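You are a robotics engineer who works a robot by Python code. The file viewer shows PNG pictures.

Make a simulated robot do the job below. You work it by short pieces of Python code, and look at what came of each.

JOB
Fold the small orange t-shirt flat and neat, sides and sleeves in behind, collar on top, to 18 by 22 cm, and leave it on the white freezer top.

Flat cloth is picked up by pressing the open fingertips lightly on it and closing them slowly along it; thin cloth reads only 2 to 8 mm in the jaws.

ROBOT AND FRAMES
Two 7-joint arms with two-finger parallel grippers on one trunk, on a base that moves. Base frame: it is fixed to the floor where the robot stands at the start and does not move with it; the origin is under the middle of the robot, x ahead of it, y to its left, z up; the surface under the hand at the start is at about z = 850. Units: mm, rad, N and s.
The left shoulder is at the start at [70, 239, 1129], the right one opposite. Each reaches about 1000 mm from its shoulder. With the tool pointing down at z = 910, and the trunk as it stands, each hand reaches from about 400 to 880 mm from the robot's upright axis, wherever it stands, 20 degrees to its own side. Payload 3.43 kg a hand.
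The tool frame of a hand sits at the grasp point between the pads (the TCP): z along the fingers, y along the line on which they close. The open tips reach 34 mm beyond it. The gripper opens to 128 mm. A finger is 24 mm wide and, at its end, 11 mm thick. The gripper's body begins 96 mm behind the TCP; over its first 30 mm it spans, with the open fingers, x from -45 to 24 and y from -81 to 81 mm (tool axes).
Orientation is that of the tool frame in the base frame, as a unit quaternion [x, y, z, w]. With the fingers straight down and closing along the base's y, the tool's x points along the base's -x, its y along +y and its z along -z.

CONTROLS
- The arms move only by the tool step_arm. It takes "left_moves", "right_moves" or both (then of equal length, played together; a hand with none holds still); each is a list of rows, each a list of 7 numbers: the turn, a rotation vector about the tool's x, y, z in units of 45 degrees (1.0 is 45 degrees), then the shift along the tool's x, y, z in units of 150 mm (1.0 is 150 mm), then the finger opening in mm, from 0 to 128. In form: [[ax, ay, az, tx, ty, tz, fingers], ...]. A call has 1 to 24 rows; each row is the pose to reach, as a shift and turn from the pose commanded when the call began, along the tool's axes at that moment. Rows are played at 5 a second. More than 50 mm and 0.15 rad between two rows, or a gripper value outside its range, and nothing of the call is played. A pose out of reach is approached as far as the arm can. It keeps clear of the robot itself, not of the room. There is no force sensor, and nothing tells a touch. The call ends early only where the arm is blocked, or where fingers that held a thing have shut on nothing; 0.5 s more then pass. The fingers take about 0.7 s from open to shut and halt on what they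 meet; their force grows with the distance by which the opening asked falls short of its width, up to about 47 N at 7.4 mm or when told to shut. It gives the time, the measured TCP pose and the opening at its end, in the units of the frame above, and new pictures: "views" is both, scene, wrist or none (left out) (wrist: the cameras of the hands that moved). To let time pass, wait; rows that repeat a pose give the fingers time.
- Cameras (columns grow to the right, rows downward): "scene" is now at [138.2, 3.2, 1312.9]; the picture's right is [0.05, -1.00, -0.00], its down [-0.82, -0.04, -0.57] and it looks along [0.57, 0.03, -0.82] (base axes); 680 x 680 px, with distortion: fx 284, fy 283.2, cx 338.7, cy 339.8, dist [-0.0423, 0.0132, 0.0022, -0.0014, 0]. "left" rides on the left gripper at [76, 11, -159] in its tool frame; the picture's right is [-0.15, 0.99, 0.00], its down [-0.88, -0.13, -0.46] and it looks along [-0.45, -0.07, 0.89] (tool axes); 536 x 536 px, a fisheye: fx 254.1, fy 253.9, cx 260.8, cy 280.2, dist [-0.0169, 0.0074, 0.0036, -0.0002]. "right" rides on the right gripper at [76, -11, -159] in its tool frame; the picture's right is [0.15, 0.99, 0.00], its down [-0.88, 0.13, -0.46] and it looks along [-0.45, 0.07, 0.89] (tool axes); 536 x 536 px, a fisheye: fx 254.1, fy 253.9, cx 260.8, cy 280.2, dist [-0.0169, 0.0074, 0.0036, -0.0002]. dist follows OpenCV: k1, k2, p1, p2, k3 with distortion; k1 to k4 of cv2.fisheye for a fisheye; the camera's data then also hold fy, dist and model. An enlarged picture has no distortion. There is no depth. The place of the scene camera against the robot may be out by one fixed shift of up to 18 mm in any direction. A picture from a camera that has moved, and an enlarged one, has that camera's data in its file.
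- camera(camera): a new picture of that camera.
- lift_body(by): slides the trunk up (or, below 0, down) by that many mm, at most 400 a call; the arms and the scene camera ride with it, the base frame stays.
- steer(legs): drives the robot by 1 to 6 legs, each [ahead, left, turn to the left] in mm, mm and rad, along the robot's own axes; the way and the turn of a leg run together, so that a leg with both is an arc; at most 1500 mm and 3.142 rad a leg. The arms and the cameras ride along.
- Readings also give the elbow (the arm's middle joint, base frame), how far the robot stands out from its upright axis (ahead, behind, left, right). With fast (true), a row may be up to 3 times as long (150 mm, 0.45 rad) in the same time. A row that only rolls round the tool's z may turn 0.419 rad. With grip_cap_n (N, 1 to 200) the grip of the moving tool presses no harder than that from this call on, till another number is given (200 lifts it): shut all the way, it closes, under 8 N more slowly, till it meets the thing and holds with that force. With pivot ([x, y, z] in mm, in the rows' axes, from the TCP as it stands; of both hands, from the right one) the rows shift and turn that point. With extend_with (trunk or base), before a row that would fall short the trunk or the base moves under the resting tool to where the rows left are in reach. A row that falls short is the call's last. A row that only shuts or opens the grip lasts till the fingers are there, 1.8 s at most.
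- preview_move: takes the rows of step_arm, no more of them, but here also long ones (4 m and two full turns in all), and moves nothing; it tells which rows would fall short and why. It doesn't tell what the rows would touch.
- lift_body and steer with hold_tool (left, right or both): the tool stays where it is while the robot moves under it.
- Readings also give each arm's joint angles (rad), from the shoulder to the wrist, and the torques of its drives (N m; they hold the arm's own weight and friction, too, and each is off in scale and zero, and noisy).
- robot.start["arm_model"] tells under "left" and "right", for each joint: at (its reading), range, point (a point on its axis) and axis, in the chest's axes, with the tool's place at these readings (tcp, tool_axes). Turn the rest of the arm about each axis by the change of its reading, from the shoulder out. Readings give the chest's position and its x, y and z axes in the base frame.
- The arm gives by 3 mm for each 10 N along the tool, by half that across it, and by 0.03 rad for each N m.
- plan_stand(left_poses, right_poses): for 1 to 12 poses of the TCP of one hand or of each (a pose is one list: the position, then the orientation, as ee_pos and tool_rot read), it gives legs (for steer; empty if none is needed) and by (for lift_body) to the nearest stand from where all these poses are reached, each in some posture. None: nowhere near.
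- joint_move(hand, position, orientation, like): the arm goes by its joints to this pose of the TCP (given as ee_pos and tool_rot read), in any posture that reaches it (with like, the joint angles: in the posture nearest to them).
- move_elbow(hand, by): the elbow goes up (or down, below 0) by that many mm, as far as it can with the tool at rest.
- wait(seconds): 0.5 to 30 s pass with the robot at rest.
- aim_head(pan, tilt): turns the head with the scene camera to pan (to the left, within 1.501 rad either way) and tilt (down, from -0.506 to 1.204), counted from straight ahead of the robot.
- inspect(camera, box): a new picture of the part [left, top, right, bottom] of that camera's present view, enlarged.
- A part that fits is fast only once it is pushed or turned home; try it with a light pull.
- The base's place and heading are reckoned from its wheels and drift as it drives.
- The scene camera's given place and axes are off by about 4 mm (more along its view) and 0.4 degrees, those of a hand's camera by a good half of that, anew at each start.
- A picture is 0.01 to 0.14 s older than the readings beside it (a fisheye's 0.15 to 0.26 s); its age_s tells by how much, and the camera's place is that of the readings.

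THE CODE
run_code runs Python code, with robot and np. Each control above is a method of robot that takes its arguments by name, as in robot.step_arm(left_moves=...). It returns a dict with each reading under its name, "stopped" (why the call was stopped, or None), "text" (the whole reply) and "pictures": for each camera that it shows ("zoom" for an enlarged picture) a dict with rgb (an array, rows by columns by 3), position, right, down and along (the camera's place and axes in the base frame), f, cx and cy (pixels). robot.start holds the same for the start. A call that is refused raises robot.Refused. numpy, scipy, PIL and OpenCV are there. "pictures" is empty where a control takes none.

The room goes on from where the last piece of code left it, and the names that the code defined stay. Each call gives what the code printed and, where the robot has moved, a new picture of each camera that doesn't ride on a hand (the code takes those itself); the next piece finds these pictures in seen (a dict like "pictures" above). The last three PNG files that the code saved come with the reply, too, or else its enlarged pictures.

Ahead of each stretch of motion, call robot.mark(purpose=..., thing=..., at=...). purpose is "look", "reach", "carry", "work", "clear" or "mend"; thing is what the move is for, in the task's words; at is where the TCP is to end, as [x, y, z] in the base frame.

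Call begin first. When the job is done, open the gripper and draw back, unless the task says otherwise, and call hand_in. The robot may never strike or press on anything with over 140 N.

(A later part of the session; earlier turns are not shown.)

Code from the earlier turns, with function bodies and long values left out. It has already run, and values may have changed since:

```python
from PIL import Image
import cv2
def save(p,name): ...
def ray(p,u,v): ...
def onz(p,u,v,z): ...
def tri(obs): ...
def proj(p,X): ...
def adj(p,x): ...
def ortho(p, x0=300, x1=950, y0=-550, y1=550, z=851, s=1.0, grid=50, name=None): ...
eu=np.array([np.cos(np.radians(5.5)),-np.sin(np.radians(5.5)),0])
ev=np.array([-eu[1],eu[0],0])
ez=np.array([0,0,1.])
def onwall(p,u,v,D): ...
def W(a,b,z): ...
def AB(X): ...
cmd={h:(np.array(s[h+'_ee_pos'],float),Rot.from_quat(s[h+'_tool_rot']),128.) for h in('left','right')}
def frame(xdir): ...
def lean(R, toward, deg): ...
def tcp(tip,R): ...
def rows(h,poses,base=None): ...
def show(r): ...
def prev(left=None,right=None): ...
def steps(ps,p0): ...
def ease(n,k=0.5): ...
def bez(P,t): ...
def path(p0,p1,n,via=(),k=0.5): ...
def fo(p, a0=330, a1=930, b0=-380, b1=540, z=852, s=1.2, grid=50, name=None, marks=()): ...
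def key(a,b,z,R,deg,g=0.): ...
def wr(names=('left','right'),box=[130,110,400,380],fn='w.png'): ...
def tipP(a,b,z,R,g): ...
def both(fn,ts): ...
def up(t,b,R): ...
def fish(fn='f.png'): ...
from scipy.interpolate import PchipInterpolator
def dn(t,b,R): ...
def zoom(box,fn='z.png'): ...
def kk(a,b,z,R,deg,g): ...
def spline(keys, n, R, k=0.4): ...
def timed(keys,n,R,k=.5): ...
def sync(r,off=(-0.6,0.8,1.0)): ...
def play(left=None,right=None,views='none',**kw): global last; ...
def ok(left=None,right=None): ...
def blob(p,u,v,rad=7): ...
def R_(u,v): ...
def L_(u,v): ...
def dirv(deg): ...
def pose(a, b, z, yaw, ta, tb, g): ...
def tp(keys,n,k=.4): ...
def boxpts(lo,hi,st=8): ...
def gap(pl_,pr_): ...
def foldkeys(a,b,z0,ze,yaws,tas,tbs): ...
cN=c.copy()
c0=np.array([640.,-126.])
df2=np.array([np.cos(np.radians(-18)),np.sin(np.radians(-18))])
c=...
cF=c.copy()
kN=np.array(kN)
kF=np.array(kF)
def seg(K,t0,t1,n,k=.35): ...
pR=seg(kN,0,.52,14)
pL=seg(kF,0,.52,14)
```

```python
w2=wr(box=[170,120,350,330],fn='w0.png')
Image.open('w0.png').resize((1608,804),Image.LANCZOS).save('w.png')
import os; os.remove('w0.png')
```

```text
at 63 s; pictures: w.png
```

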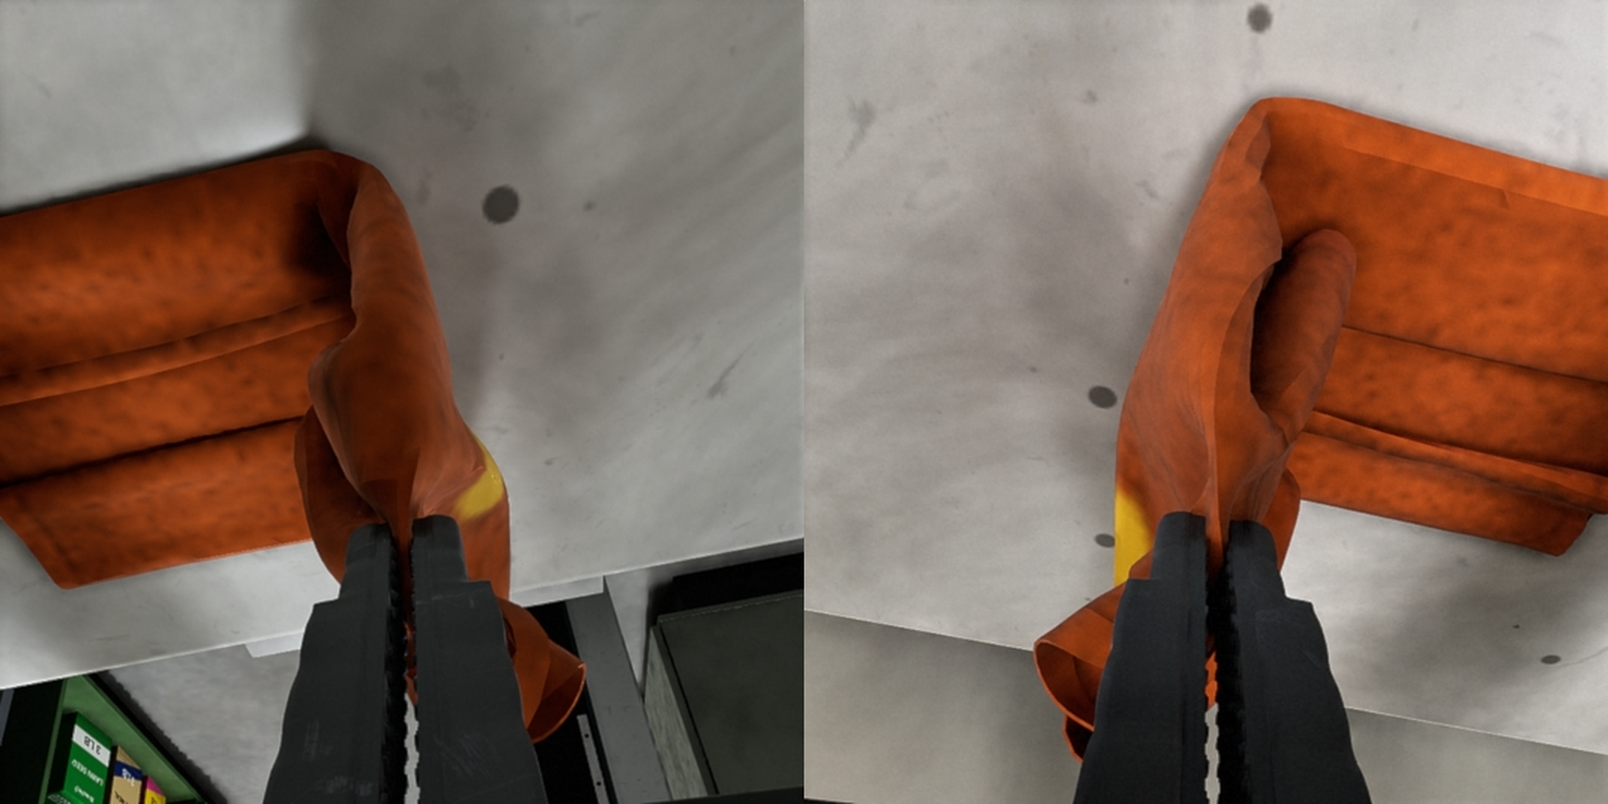

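```python
pR=seg(kN,.52,1,14);pL=seg(kF,.52,1,14)
print(steps(pL,cmd['left']),steps(pR,cmd['right']))
if ok(pL,pR):
    robot.mark(purpose='work',thing='orange t-shirt',at=list(map(float,pR[-1][0])))
    r=play(pL,pR)
    zb=zoom([230,250,390,410])
    f2=fish()
    w2=wr(box=[110,60,410,360])
```

```text
(np.float64(21.6), 0.114) (np.float64(22.1), 0.115)
every row is in reach
t 67.3 stopped None
left tip [629.3 214.5 874.8] err [0.  1.7 0.7] rot err 0.009 grip 3.7 q [1.328, 0.291, -1.574, 0.871, -1.363, 1.723, -0.766] tq [19.79, -0.42, 3.75, 1.21, 0.31, 0.48, 0.01] elb [477.0, 332.0, 1189.0]
right tip [507.9 222.  876.5] err [-0.4  0.6  0.3] rot err 0.008 grip 4.4 q [1.473, -0.356, -2.026, 1.55, -2.098, 1.621, -2.269] tq [22.3, -0.19, 7.47, 1.18, -0.46, 0.62, 0.11] elb [458.0, -62.0, 1237.0]
at 67 s; pictures: scene, z.png, f.png, w.png
```

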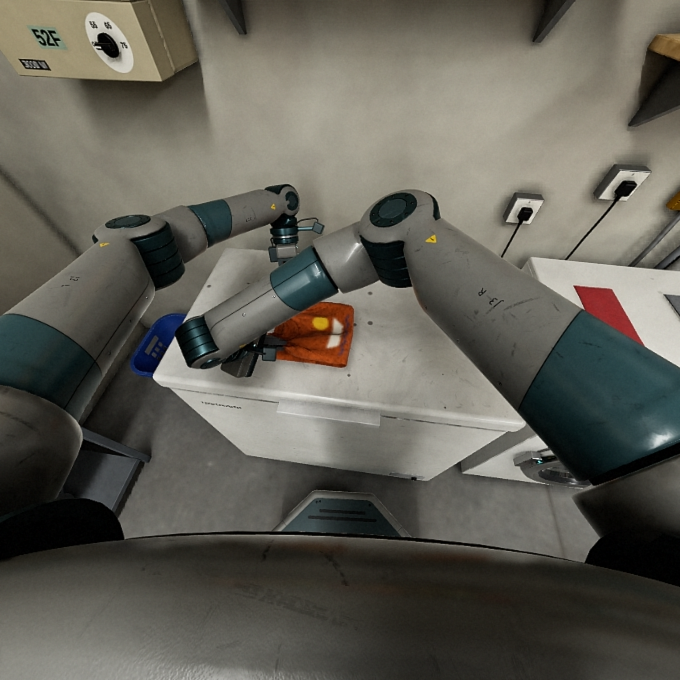

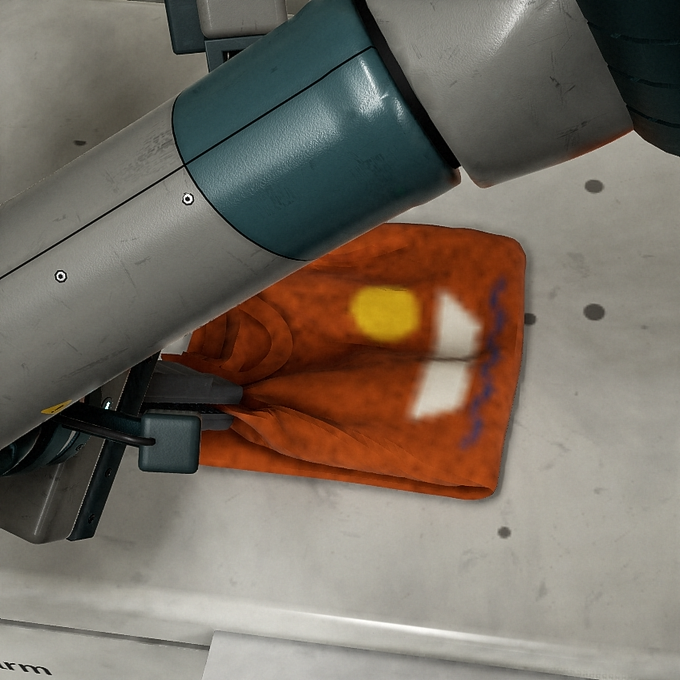

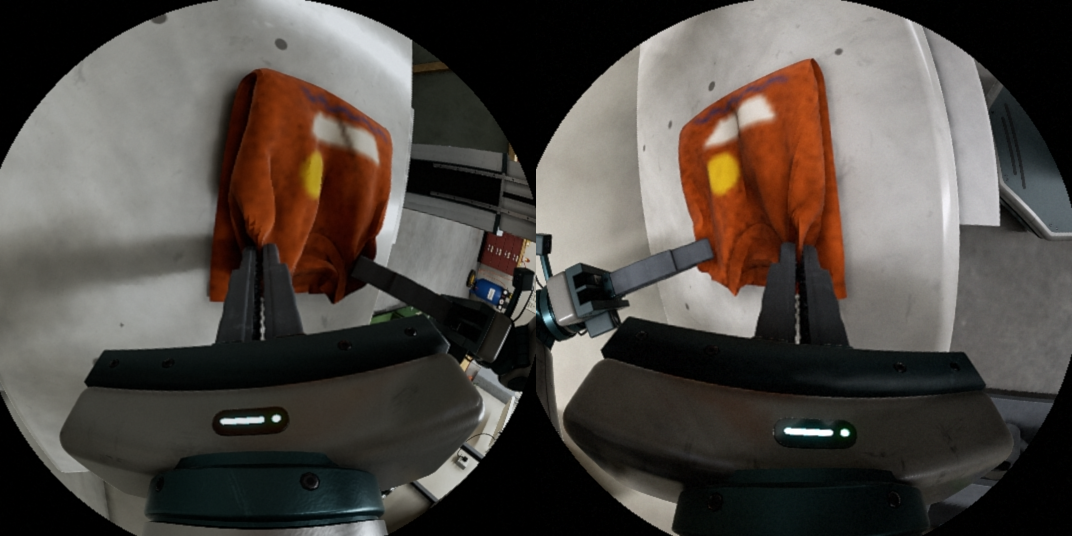

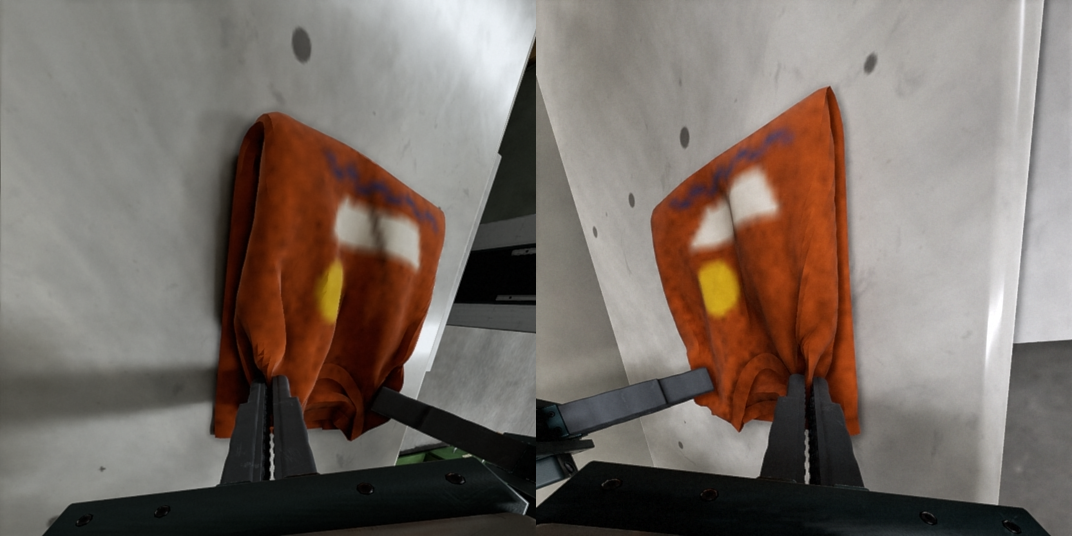

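```python
fo(w2['left'],440,720,0,310,z=862,s=2,name='o1.png',grid=20)
fo(w2['right'],440,720,0,310,z=862,s=2,name='o2.png',grid=20)
fo(zb,440,720,0,310,z=862,s=2,name='o3.png',grid=20)
Image.fromarray(np.hstack([np.array(Image.open(f'o{i}.png')) for i in(1,2,3)])).save('oo.png')
for i in (1,2,3): os.remove(f'o{i}.png')
w5=wr(box=[190,190,390,330],fn='w.png')
print('hem far',AB(onz(w2['left'],213,437,853)),'hem near',AB(onz(w2['right'],858-536,436,853)))
```

```text
hem far [663.7 261.3 853. ] hem near [476.7 265.5 853. ]
at 67 s; pictures: oo.png, w.png
```

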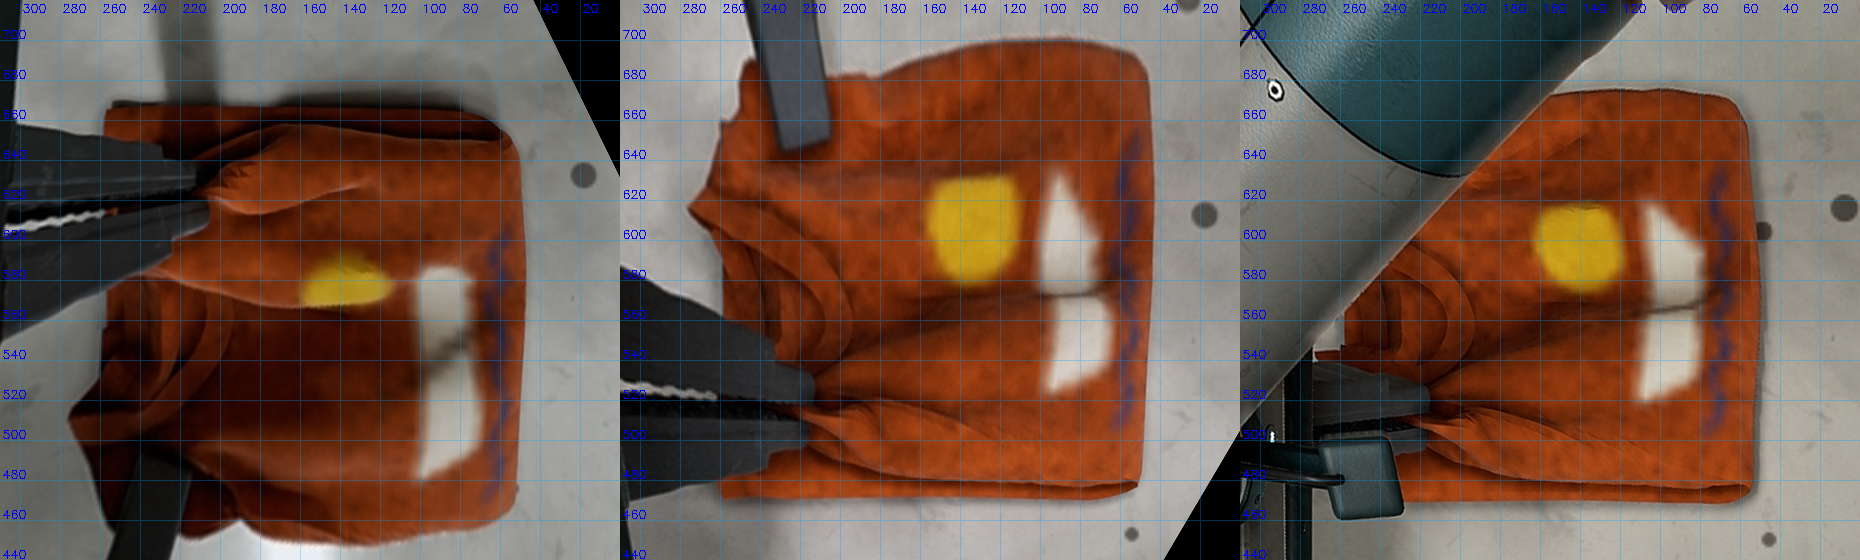

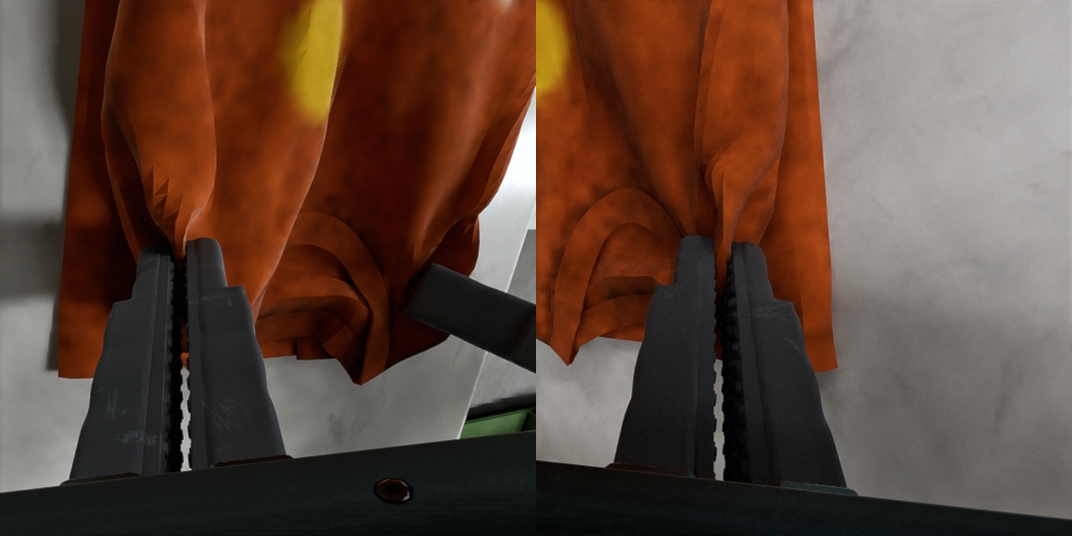

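```python
pR=tp([(0,508.2,221.5,876,252,-34,11,0),(1,495,222,874,258,-38,8,0)],6,.5)
pL=tp([(0,629.7,212.7,874,-72,27,8,0),(1,643,213,874,-78,31,6,0)],6,.5)
if ok(pL,pR):
    robot.mark(purpose='work',thing='orange t-shirt',at=list(map(float,pR[-1][0])))
    r=play(pL,pR)
    zb=zoom([230,250,390,410])
    w2=wr(box=[130,70,400,340])
```

```text
every row is in reach
t 69.1 stopped None
left tip [643.3 214.6 874.9] err [0.4 1.5 0.9] rot err 0.003 grip 3.7 q [1.335, 0.155, -1.599, 0.583, -1.375, 1.815, -1.016] tq [21.63, -0.61, 3.08, -0.37, 0.21, 0.75, -0.09] elb [485.9, 273.0, 1188.0]
right tip [494.9 222.2 874.8] err [-0.2  0.3  0.7] rot err 0.003 grip 4.4 q [1.438, -0.349, -2.03, 1.628, -2.204, 1.674, -2.292] tq [20.8, -1.82, 7.68, 1.83, -0.4, 0.62, 0.04] elb [457.0, -65.0, 1223.0]
at 70 s; pictures: scene, z.png, w.png
```

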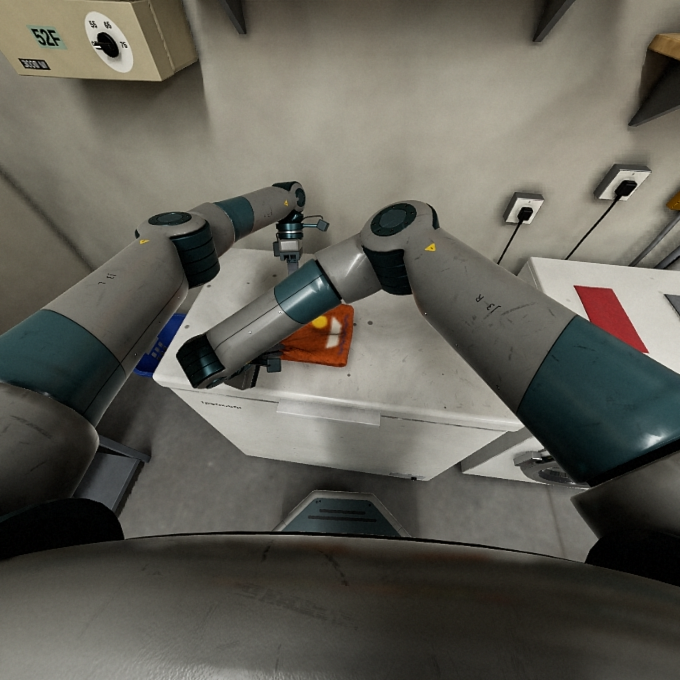

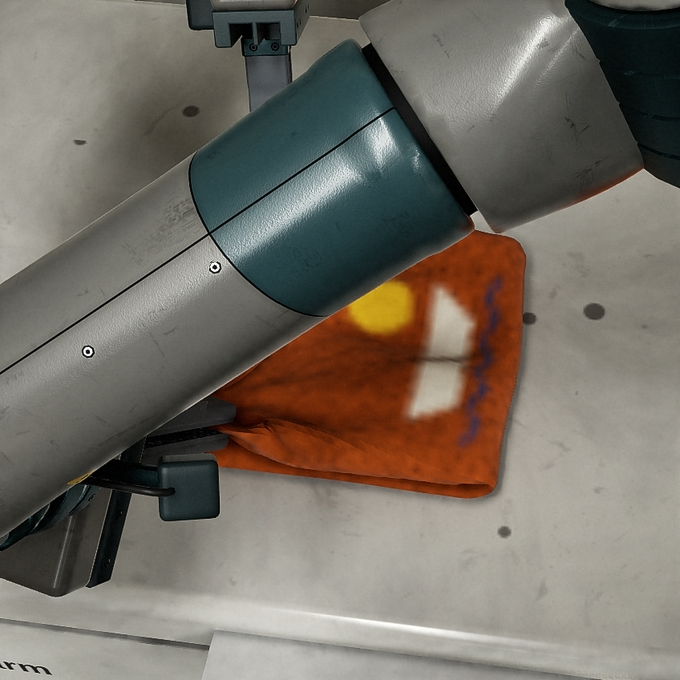

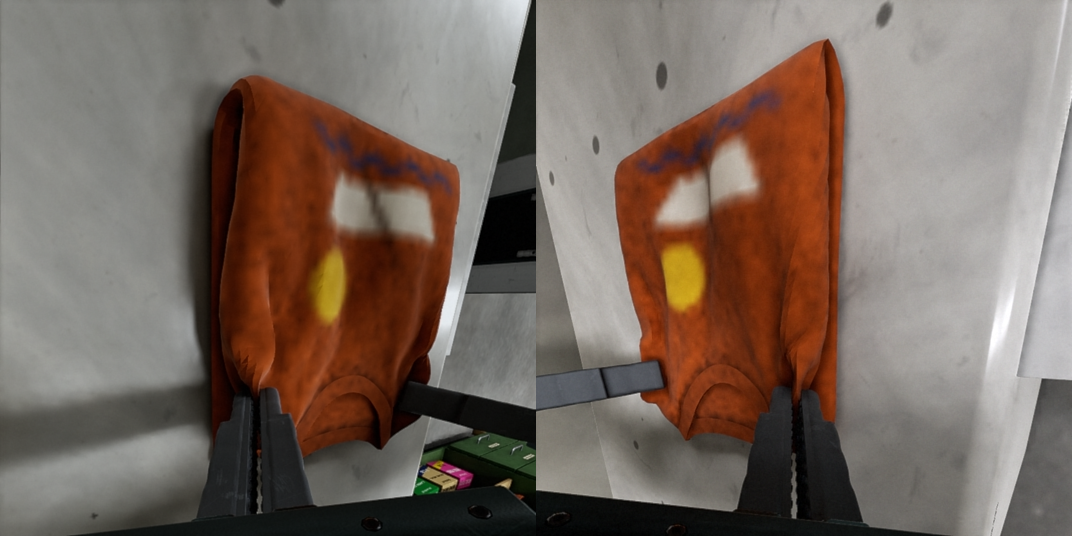

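```python
pR=[pose(493,222,874,258,-38,8,0),pose(492,222,874,258,-38,8,0),pose(494,222,877,258,-38,8,17),pose(494,222,877,258,-38,8,17)]+tp([(0,494,222,877,258,-38,8,17),(.3,474,224,877,258,-37,8,17),(.5,458,226,881,258,-35,7,17),(.72,448,215,915,250,-26,4,24),(1,445,150,975,225,-10,0,36)],12,.25)
pL=[pose(645,213,874,-78,31,6,0),pose(646,213,874,-78,31,6,0),pose(644,213,877,-78,30,6,17),pose(644,213,877,-78,30,6,17)]+tp([(0,644,213,877,-78,30,6,17),(.3,664,215,877,-78,26,6,17),(.5,680,217,881,-78,22,5,17),(.72,690,224,915,-80,14,3,24),(1,680,255,975,-88,2,0,36)],12,.25)
print(steps(pL,cmd['left']),steps(pR,cmd['right']))
if ok(pL,pR):
    robot.mark(purpose='clear',thing='orange t-shirt',at=list(map(float,pR[-1][0])))
    r=play(pL,pR)
    zb=zoom([230,250,390,410])
    f2=fish()
```

```text
(np.float64(20.2), 0.074) (np.float64(27.9), 0.156)
every row is in reach
Traceback (most recent call last):
  File "code43", line 7, in <module>
    r=play(pL,pR)
  File "code28", line 8, in play
    last=robot.step_arm(**a,**kw)
Refused: row 15 steps farther than a row can; nothing moved
at 70 s; pictures: scene
```

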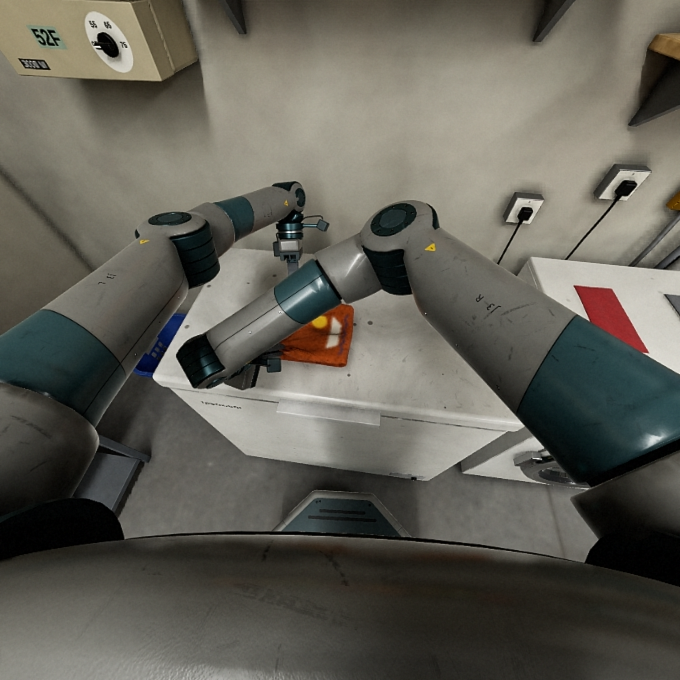

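```python
pR=[pose(493,222,874,258,-38,8,0),pose(492,222,874,258,-38,8,0),pose(494,222,877,258,-38,8,17),pose(494,222,877,258,-38,8,17)]+tp([(0,494,222,877,258,-38,8,17),(.2,474,224,877,258,-37,8,17),(.33,458,226,881,258,-35,7,17),(.5,448,213,918,250,-26,4,24),(.72,455,120,975,228,-12,0,36),(1,480,-50,990,200,-4,0,44)],18,.25)
pL=[pose(645,213,874,-78,31,6,0),pose(646,213,874,-78,31,6,0),pose(644,213,877,-78,30,6,17),pose(644,213,877,-78,30,6,17)]+tp([(0,644,213,877,-78,30,6,17),(.2,664,215,877,-78,26,6,17),(.33,680,217,881,-78,22,5,17),(.5,690,224,915,-80,14,3,24),(1,660,300,975,-90,0,0,44)],18,.25)
print(steps(pL,cmd['left']),steps(pR,cmd['right']))
if ok(pL,pR):
    robot.mark(purpose='clear',thing='orange t-shirt',at=list(map(float,pR[-1][0])))
    r=play(pL,pR)
    zb=zoom([245,275,375,405])
    f2=fish()
```

```text
(np.float64(15.5), 0.059) (np.float64(36.3), 0.142)
every row is in reach
t 75.8 stopped None
left tip [659.4 300.8 976.1] err [-0.4  0.8  1.1] rot err 0.004 grip 44.5 q [1.517, 0.632, -1.593, 1.48, -1.611, 1.515, -0.815] tq [18.01, -0.19, 5.85, 0.2, -0.02, 0.01, 0.07] elb [434.0, 466.0, 1270.0]
right tip [479.4 -49.  991.1] err [-0.6  1.1  1.1] rot err 0.005 grip 42.2 q [1.419, 0.536, -1.478, 2.225, -1.744, 1.677, -1.723] tq [21.93, 1.41, 7.89, 2.51, -0.09, 0.16, 0.03] elb [451.0, -430.0, 1235.0]
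at 76 s; pictures: scene, z.png, f.png
```

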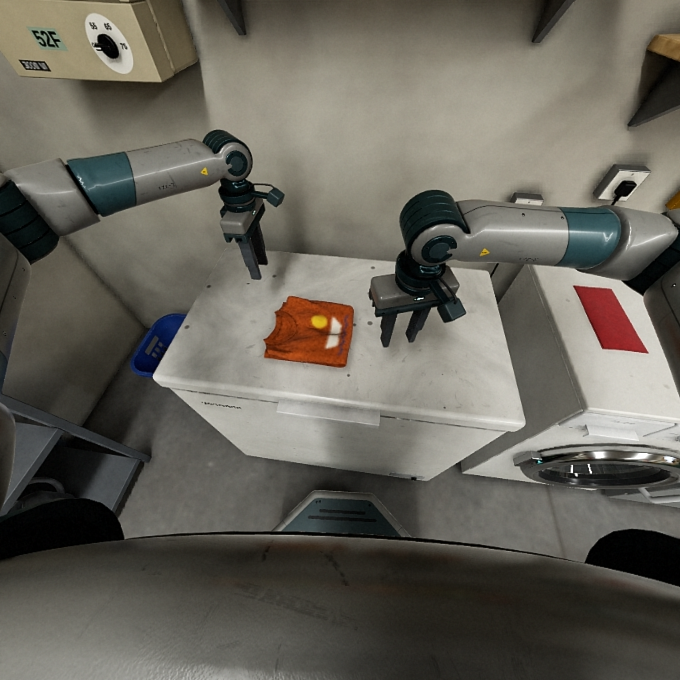

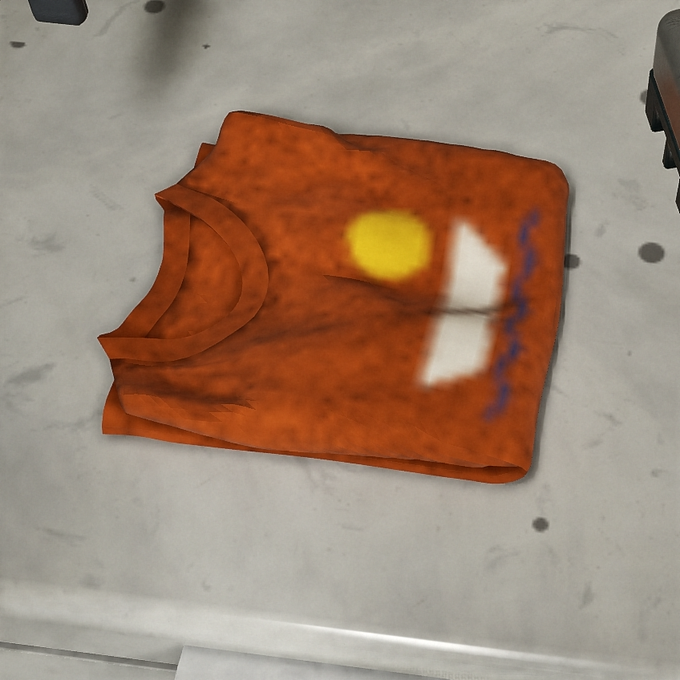

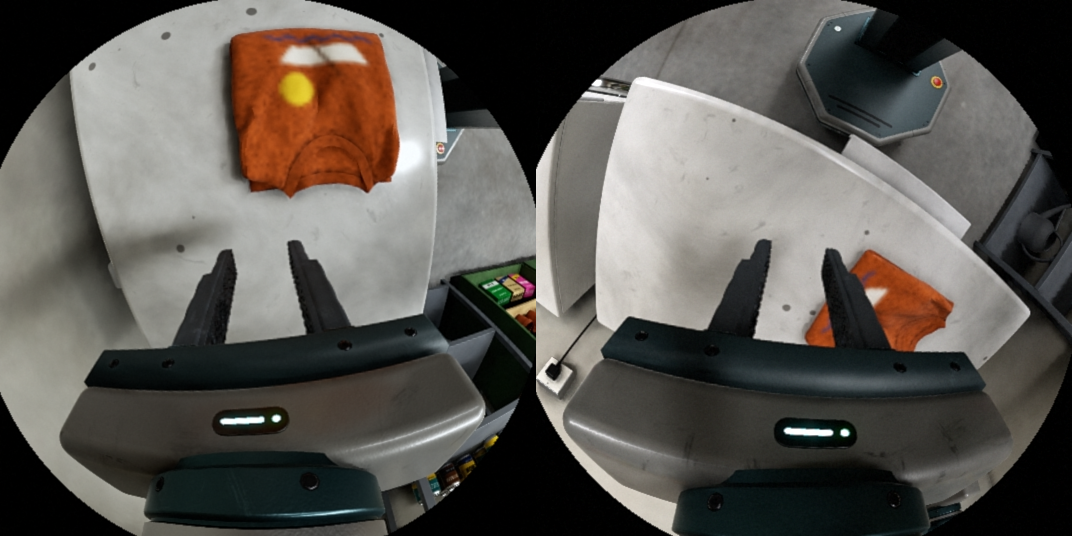

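```python
wl=robot.inspect(camera='left',box=[215,15,415,215])['pictures']['zoom']
wr_=robot.inspect(camera='right',box=[265,225,425,385])['pictures']['zoom']
Image.fromarray(np.hstack([wl['rgb'],wr_['rgb']])).resize((1608,804),Image.LANCZOS).save('w.png')
from scipy.ndimage import uniform_filter, gaussian_filter, median_filter
box=(440,700,20,300)
def O_(p,z): return fo(p,*box,z=z,s=1,grid=1000).astype(float)
zs=np.arange(846,906,1.5); cost=[]
def feat(im):
    g=np.log(im[...,0]+10); g=gaussian_filter(g,1.0)-gaussian_filter(g,5); return g
for z_ in zs:
    A_,B_=feat(O_(zb,z_)),feat(O_(wl,z_))
    cost.append(gaussian_filter(A_*B_,7)/np.sqrt(gaussian_filter(A_*A_,7)*gaussian_filter(B_*B_,7)+1e-9))
cost=np.array(cost);H=zs[cost.argmax(0)];C=cost.max(0)
np.set_printoptions(linewidth=200,suppress=True)
print('b:  ',np.arange(260,40,-20))
for a_ in range(660,470,-15): print(a_,' '.join(('%3d'%(H[700-a_,300-b_]-850) if C[700-a_,300-b_]>.55 else '  .') for b_ in range(260,40,-20)))
def mask(im): return (im[...,0]>1.5*im[...,1])&(im[...,0]>2*im[...,2])&(im[...,0]>40)
fo(wl,*box,z=866,s=2.5,name='o1.png',grid=20);fo(zb,*box,z=866,s=2.5,name='o2.png',grid=20)
Image.fromarray(np.hstack([np.array(Image.open(f'o{i}.png')) for i in(1,2)])).save('oo.png')
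for i in (1,2): os.remove(f'o{i}.png')
# outline: what both cameras see as cloth at some height
U=np.zeros(H.shape,bool)
from scipy.ndimage import binary_fill_holes
for z_ in np.arange(851,890,3): U|=binary_fill_holes(mask(O_(zb,z_)))&binary_fill_holes(mask(O_(wl,z_)))
pts_=np.argwhere(U).astype(np.float32); rc=cv2.minAreaRect(pts_); print(rc,U.sum()/(rc[1][0]*rc[1][1]))
```

```text
b:   [260 240 220 200 180 160 140 120 100  80  60]
660   .   .  23  21   .   .  18  18  21  21   .
645   .  15  26  24  30  30  27   .   .  23   .
630   .  17  20  21  23  26  29  32  32  29   .
615  14  17  18  21  23  26  26  30  30  27   .
600  15  17  18  21  24  26  26  27  27  24   .
585   .   8  14  14  18  20  18  20  18  18   .
570   2   3   6  12  17  20  20  18  20  17  18
555   6   5   8  11  15  21  27  27   .  20   .
540   .   .   .  12   .  26  30  30  26  24  24
525  14  11  12   .  24  27  32  32  29  26   .
510  14  12  15  21  27  30  30  30  29  26   .
495  11   .  20  23  29  30  32  32  30  27   .
480  11   .   .  27  29  30  32   .   .   .   .
((130.04351806640625, 137.3126983642578), (223.6047821044922, 203.08058166503906), 89.42127990722656) 0.924294094457266
at 76 s; pictures: w.png, oo.png
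```

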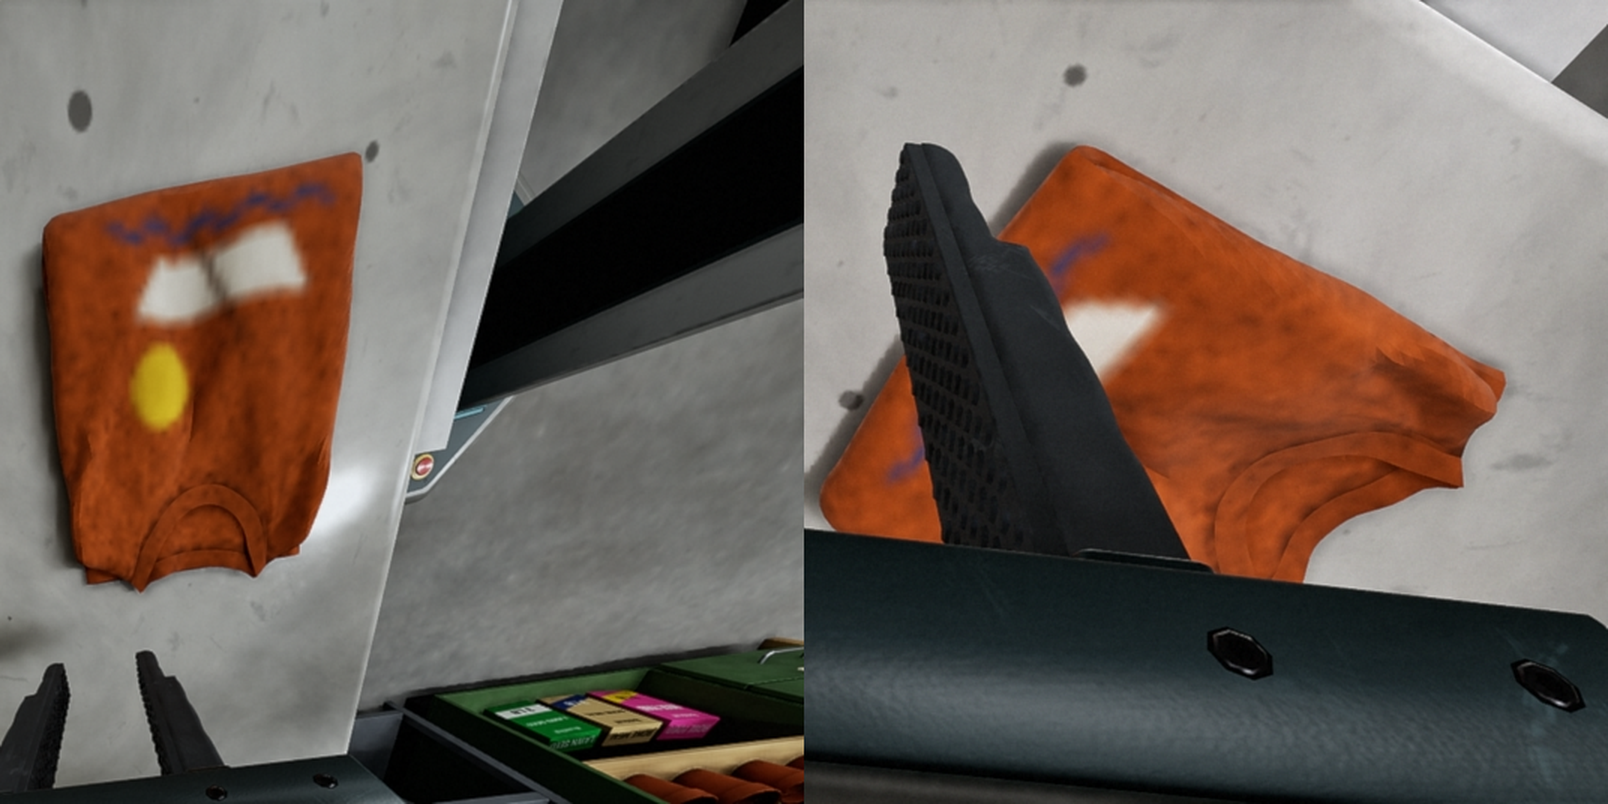

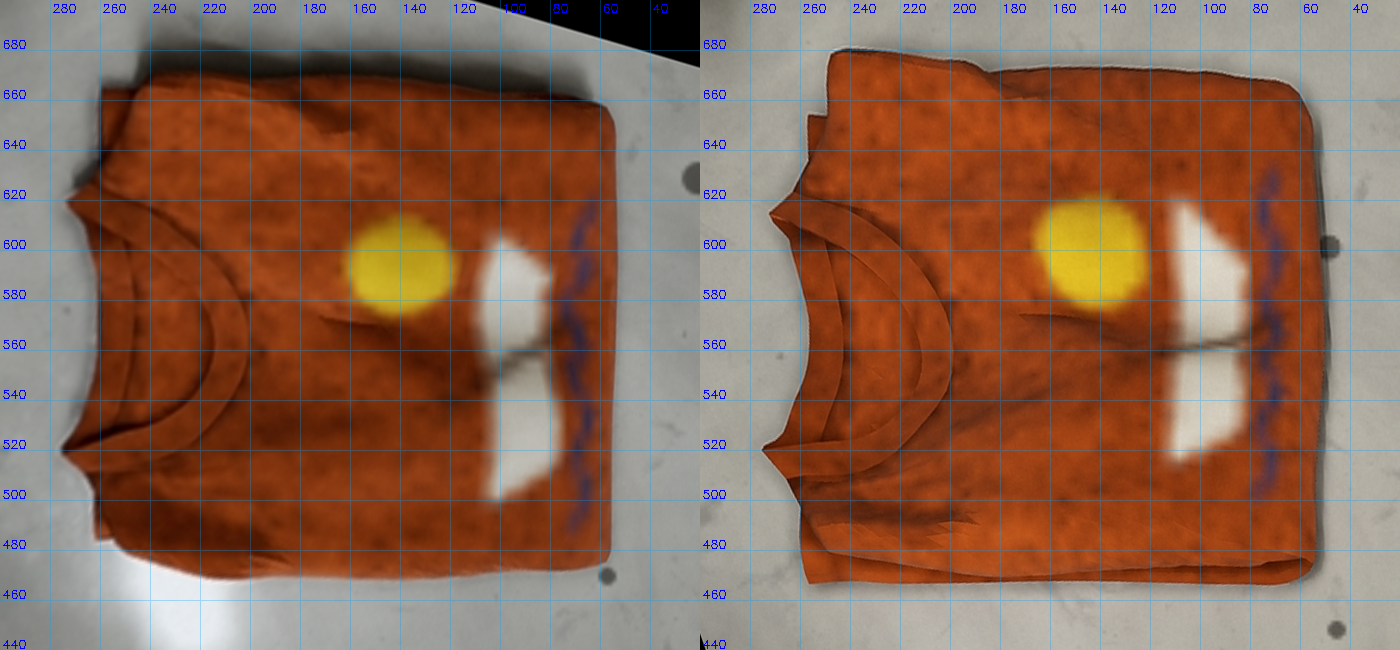

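```python
for n,o in dict(hemfar=[(zb,200,143),L_(88,584)],hemnear=[(zb,103,433),L_(298,553),R_(1505,372)],neckn=[(zb,97,337),L_(257,577),R_(1462,487)],neckf=[(zb,155,194),L_(140,592)]).items():
    X,e_=tri(o);print(n,AB(X),e_)
def sil(p):
    m=binary_fill_holes(mask(p['rgb'].astype(float)));return m
def hull(cams,fingerfree=()):
    A_,B_,Z_=np.meshgrid(np.arange(450,690,1.),np.arange(40,290,5.),np.arange(850,886,1.5),indexing='ij')
    X=(A_[...,None]*eu+B_[...,None]*ev+Z_[...,None]*ez).reshape(-1,3);V=np.ones(len(X),bool)
    for p in cams:
        m=sil(p)
        if any(p is q for q in fingerfree):
            g=p['rgb'].astype(float); m=m|(g.max(2)<75)
        uv=np.round(proj(p,X)).astype(int);ins=(uv[:,0]>=0)&(uv[:,0]<m.shape[1])&(uv[:,1]>=0)&(uv[:,1]<m.shape[0])
        v=np.ones(len(X),bool);v[ins]=m[uv[ins,1],uv[ins,0]];V&=v
    return V.reshape(A_.shape),A_,B_,Z_
V,A_,B_,Z_=hull([zb,wl,wr_],[wr_])
for j in range(2,50,4):
    print('b',B_[0,j,0],[(float(Z_[0,0,k]),(A_[V[:,j,k],j,k].min(),A_[V[:,j,k],j,k].max()) if V[:,j,k].any() else None) for k in(4,8,12,16)].__repr__().replace('np.float64',''))
```

```text
hemfar [664.3 262.1 853.9] [0.4, 0.4]
hemnear [475.9 263.4 851.3] [1.4, 0.6, 1.2]
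neckn [519.1 275.  869.5] [1.2, 0.6, 1.0]
neckf [618.9 274.4 860.8] [0.1, 0.1]
b 50.0 [(856.0, None), (862.0, None), (868.0, None), (874.0, None)]
b 70.0 [(856.0, ((476.0), (660.0))), (862.0, ((474.0), (660.0))), (868.0, ((475.0), (660.0))), (874.0, ((479.0), (660.0)))]
b 90.0 [(856.0, ((476.0), (663.0))), (862.0, ((475.0), (663.0))), (868.0, ((474.0), (661.0))), (874.0, ((477.0), (660.0)))]
b 110.0 [(856.0, ((477.0), (665.0))), (862.0, ((475.0), (665.0))), (868.0, ((474.0), (664.0))), (874.0, ((477.0), (663.0)))]
b 130.0 [(856.0, ((477.0), (669.0))), (862.0, ((476.0), (668.0))), (868.0, ((474.0), (667.0))), (874.0, ((475.0), (665.0)))]
b 150.0 [(856.0, ((477.0), (670.0))), (862.0, ((475.0), (670.0))), (868.0, ((473.0), (669.0))), (874.0, ((474.0), (665.0)))]
b 170.0 [(856.0, ((476.0), (670.0))), (862.0, ((474.0), (670.0))), (868.0, ((472.0), (669.0))), (874.0, ((475.0), (665.0)))]
b 190.0 [(856.0, ((475.0), (669.0))), (862.0, ((474.0), (669.0))), (868.0, ((473.0), (668.0))), (874.0, ((476.0), (667.0)))]
b 210.0 [(856.0, ((476.0), (671.0))), (862.0, ((475.0), (670.0))), (868.0, ((474.0), (670.0))), (874.0, ((474.0), (669.0)))]
b 230.0 [(856.0, ((477.0), (672.0))), (862.0, ((476.0), (672.0))), (868.0, ((475.0), (671.0))), (874.0, ((478.0), (671.0)))]
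b 250.0 [(856.0, ((477.0), (664.0))), (862.0, ((478.0), (665.0))), (868.0, ((482.0), (651.0))), (874.0, ((485.0), (646.0)))]
b 270.0 [(856.0, ((515.0), (623.0))), (862.0, ((514.0), (621.0))), (868.0, ((515.0), (522.0))), (874.0, None)]
at 76 s; pictures: none, as the robot has not moved
```

```python
bc=178
pL=tp([(0,660,300,975,-90,0,0,44),(.55,695,205,925,-25,0,0,72),(.85,698,bc,872,0,0,0,80),(1,695,bc,854,0,0,0,80)],16,.3)+tp([(0,695,bc,854,0,0,0,80),(1,670,bc,853,0,0,0,80)],7,.5)
pR=tp([(0,480,-50,990,200,-4,0,44),(.55,446,140,930,186,-1,0,72),(.85,442,bc,872,180,0,0,80),(1,445,bc,854,180,0,0,80)],16,.3)+tp([(0,445,bc,854,180,0,0,80),(1,467,bc,853,180,0,0,80)],7,.5)
print(steps(pL,cmd['left']),steps(pR,cmd['right']),min(gap(a_,b_) for a_,b_ in zip(pL,pR)))
if ok(pL,pR) and max(steps(pL,cmd['left'])[1],steps(pR,cmd['right'])[1])<.149:
    robot.mark(purpose='work',thing='orange t-shirt',at=list(map(float,pL[-1][0])))
    r=play(pL,pR)
    zb=zoom([245,275,375,405])
    f2=fish()
```

```text
(np.float64(15.6), 0.139) (np.float64(26.2), 0.033) 93.0
every row is in reach
t 81.6 stopped None
left tip [669.2 179.6 854.2] err [-0.4  1.8  1.2] rot err 0.009 grip 79.6 q [1.344, 0.384, -1.628, 1.339, -1.744, 1.384, 0.88] tq [18.95, -0.11, 5.72, 0.96, 0.02, 0.07, 0.0] elb [469.0, 370.0, 1196.0]
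right tip [466.4 178.2 853.4] err [-0.6  0.6  0.4] rot err 0.008 grip 79.2 q [1.229, -0.007, -1.62, 1.634, -1.92, 1.557, -1.393] tq [24.71, -2.15, 8.54, 3.96, 0.12, 0.17, 0.08] elb [473.0, -204.0, 1145.0]
at 82 s; pictures: scene, z.png, f.png
```

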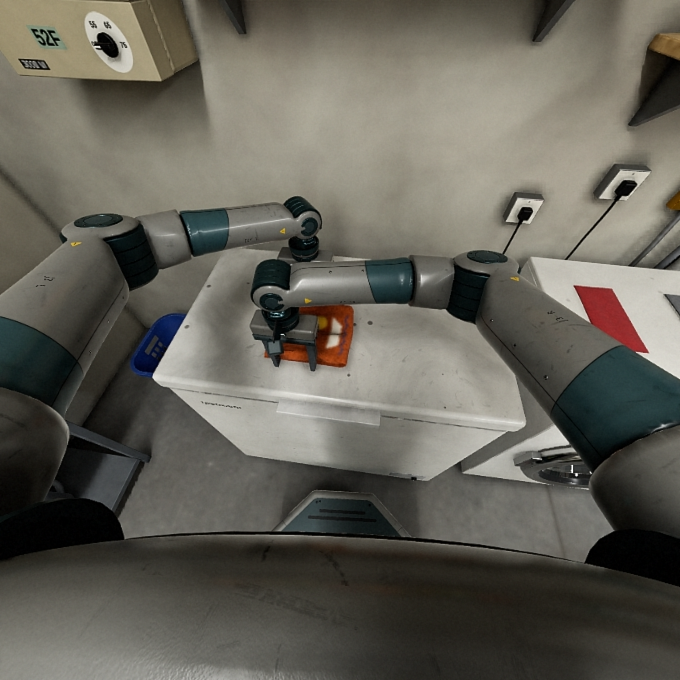

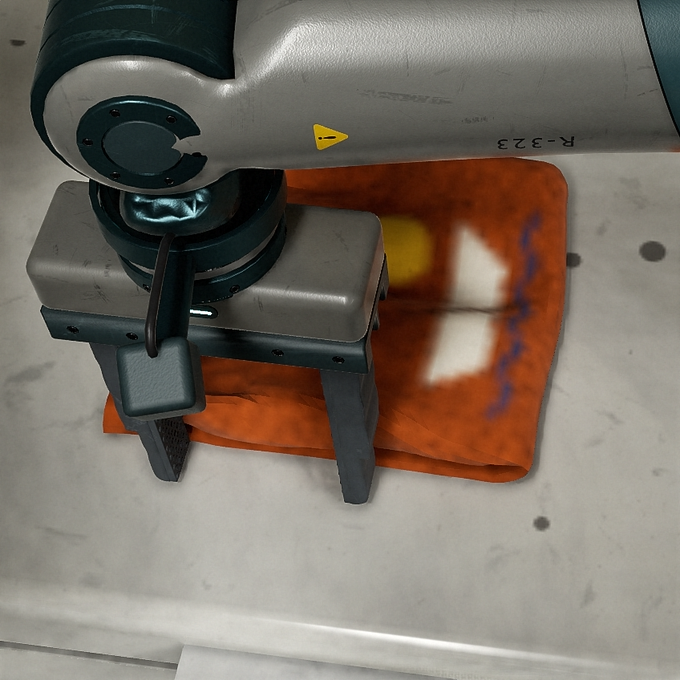

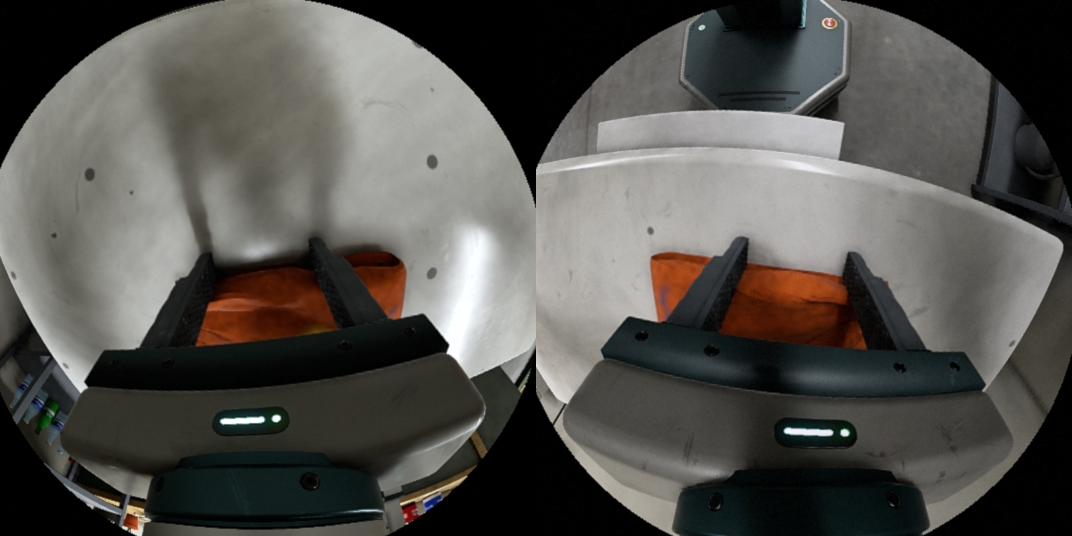

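```python
wl=robot.inspect(camera='left',box=[170,150,420,400])['pictures']['zoom']
wr_=robot.inspect(camera='right',box=[105,150,355,400])['pictures']['zoom']
Image.fromarray(np.hstack([wl['rgb'],wr_['rgb']])).resize((1608,804),Image.LANCZOS).save('w.png')
fo(wl,600,700,30,290,z=857,s=3,name='o1.png',grid=10);fo(wr_,440,540,30,290,z=857,s=3,name='o2.png',grid=10)
Image.fromarray(np.vstack([np.array(Image.open(f'o{i}.png')) for i in(1,2)])).save('oo.png')
for i in (1,2): os.remove(f'o{i}.png')
```

```text
at 82 s; pictures: w.png, oo.png
```

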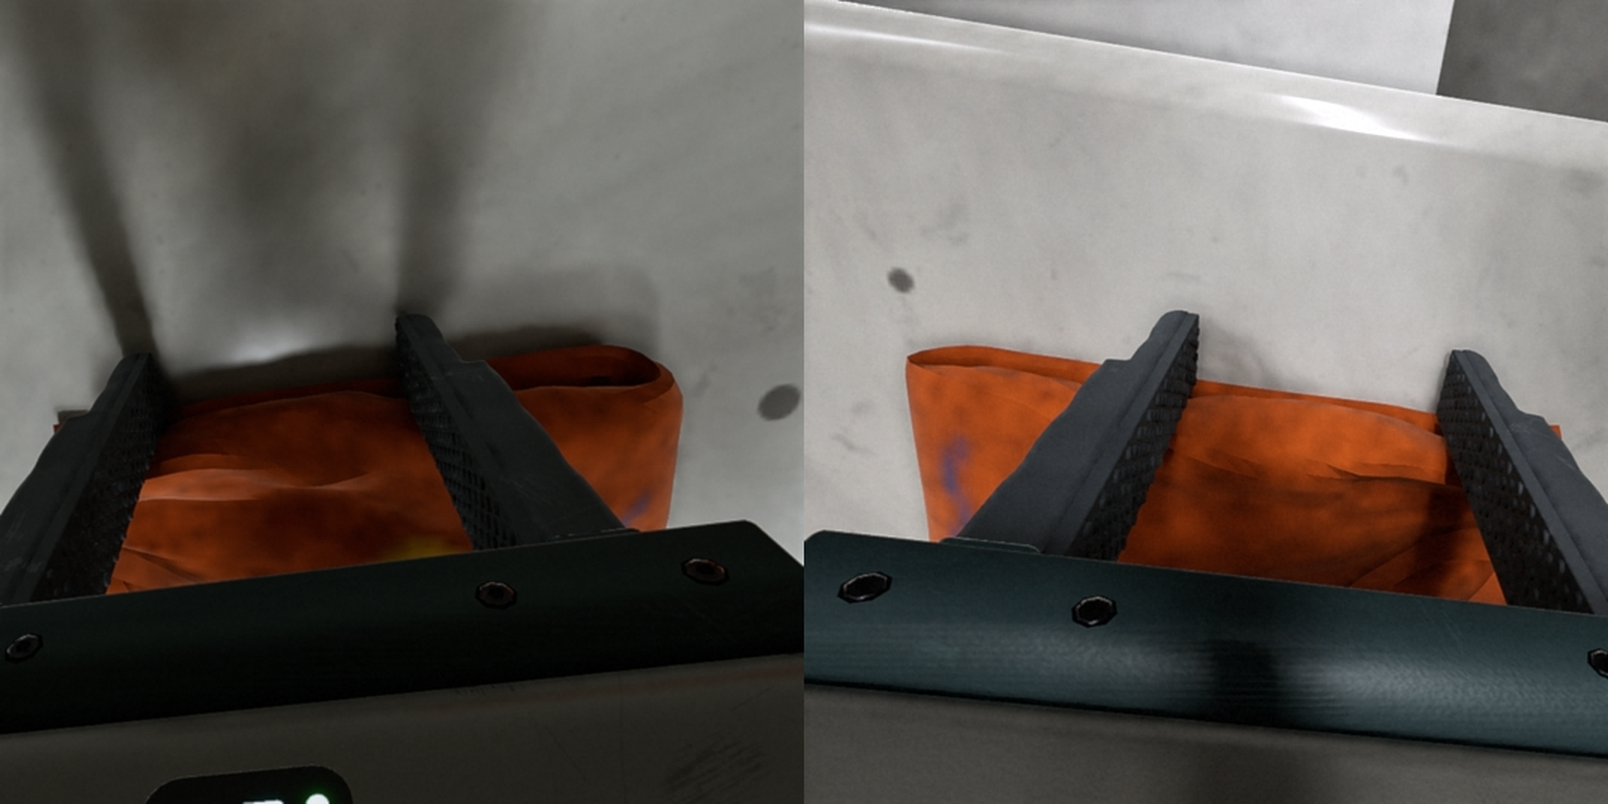

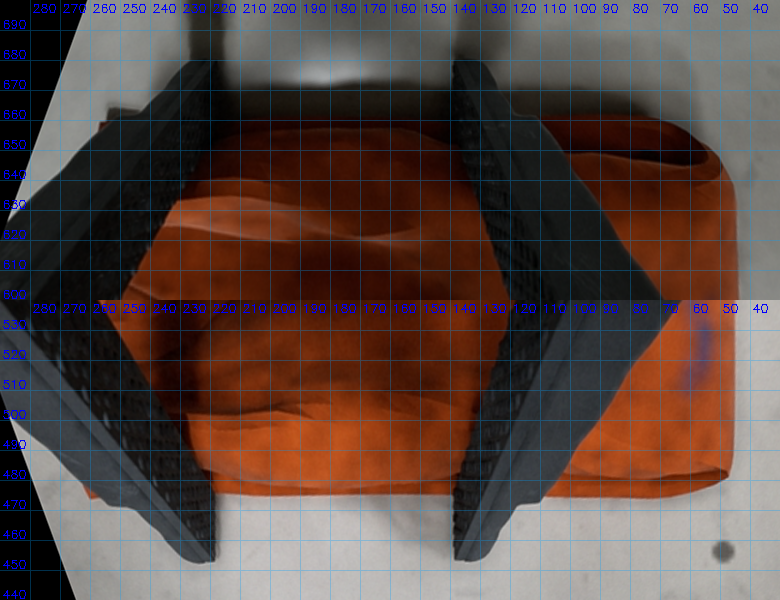

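```python
pL=tp([(0,670,bc,853,0,0,0,80),(.25,688,bc,855,0,0,0,80),(.5,698,bc+8,895,-6,0,0,90),(1,665,300,990,-60,0,0,128)],14,.35)
pR=tp([(0,467,bc,853,180,0,0,80),(.25,450,bc,855,180,0,0,80),(.5,442,bc-10,897,180,0,0,90),(1,455,-60,1000,170,0,0,128)],14,.35)
print(steps(pL,cmd['left']),steps(pR,cmd['right']))
if max(steps(pL,cmd['left'])[1],steps(pR,cmd['right'])[1])>.149 or steps(pR,cmd['right'])[0]>49:
    pL=tp([(0,670,bc,853,0,0,0,80),(.22,688,bc,855,0,0,0,80),(.42,698,bc+8,895,-6,0,0,90),(1,665,300,990,-60,0,0,128)],17,.3)
    pR=tp([(0,467,bc,853,180,0,0,80),(.22,450,bc,855,180,0,0,80),(.42,442,bc-10,897,180,0,0,90),(1,455,-60,1000,170,0,0,128)],17,.3)
    print(steps(pL,cmd['left']),steps(pR,cmd['right']))
if ok(pL,pR):
    robot.mark(purpose='clear',thing='orange t-shirt',at=list(map(float,pL[-1][0])))
    r=play(pL,pR)
    zb=zoom([245,275,375,405])
    f2=fish()
```

```text
(np.float64(25.2), 0.162) (np.float64(44.1), 0.033)
(np.float64(17.8), 0.116) (np.float64(31.8), 0.025)
every row is in reach
t 86.1 stopped None
left tip [664.4 300.9 990.9] err [-0.6  0.9  0.9] rot err 0.003 grip 127.8 q [1.529, 0.627, -1.569, 1.468, -1.607, 1.541, -0.304] tq [18.05, -0.76, 5.83, 0.35, -0.05, 0.05, 0.05] elb [436.0, 464.0, 1274.0]
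right tip [ 453.9  -60.  1000.9] err [-1.2  0.3  0.9] rot err 0.007 grip 127.8 q [1.384, 0.552, -1.401, 2.258, -1.656, 1.731, -1.187] tq [23.16, 1.14, 7.32, 1.62, -0.05, 0.15, 0.17] elb [446.0, -436.0, 1224.0]
at 86 s; pictures: scene, z.png, f.png
```

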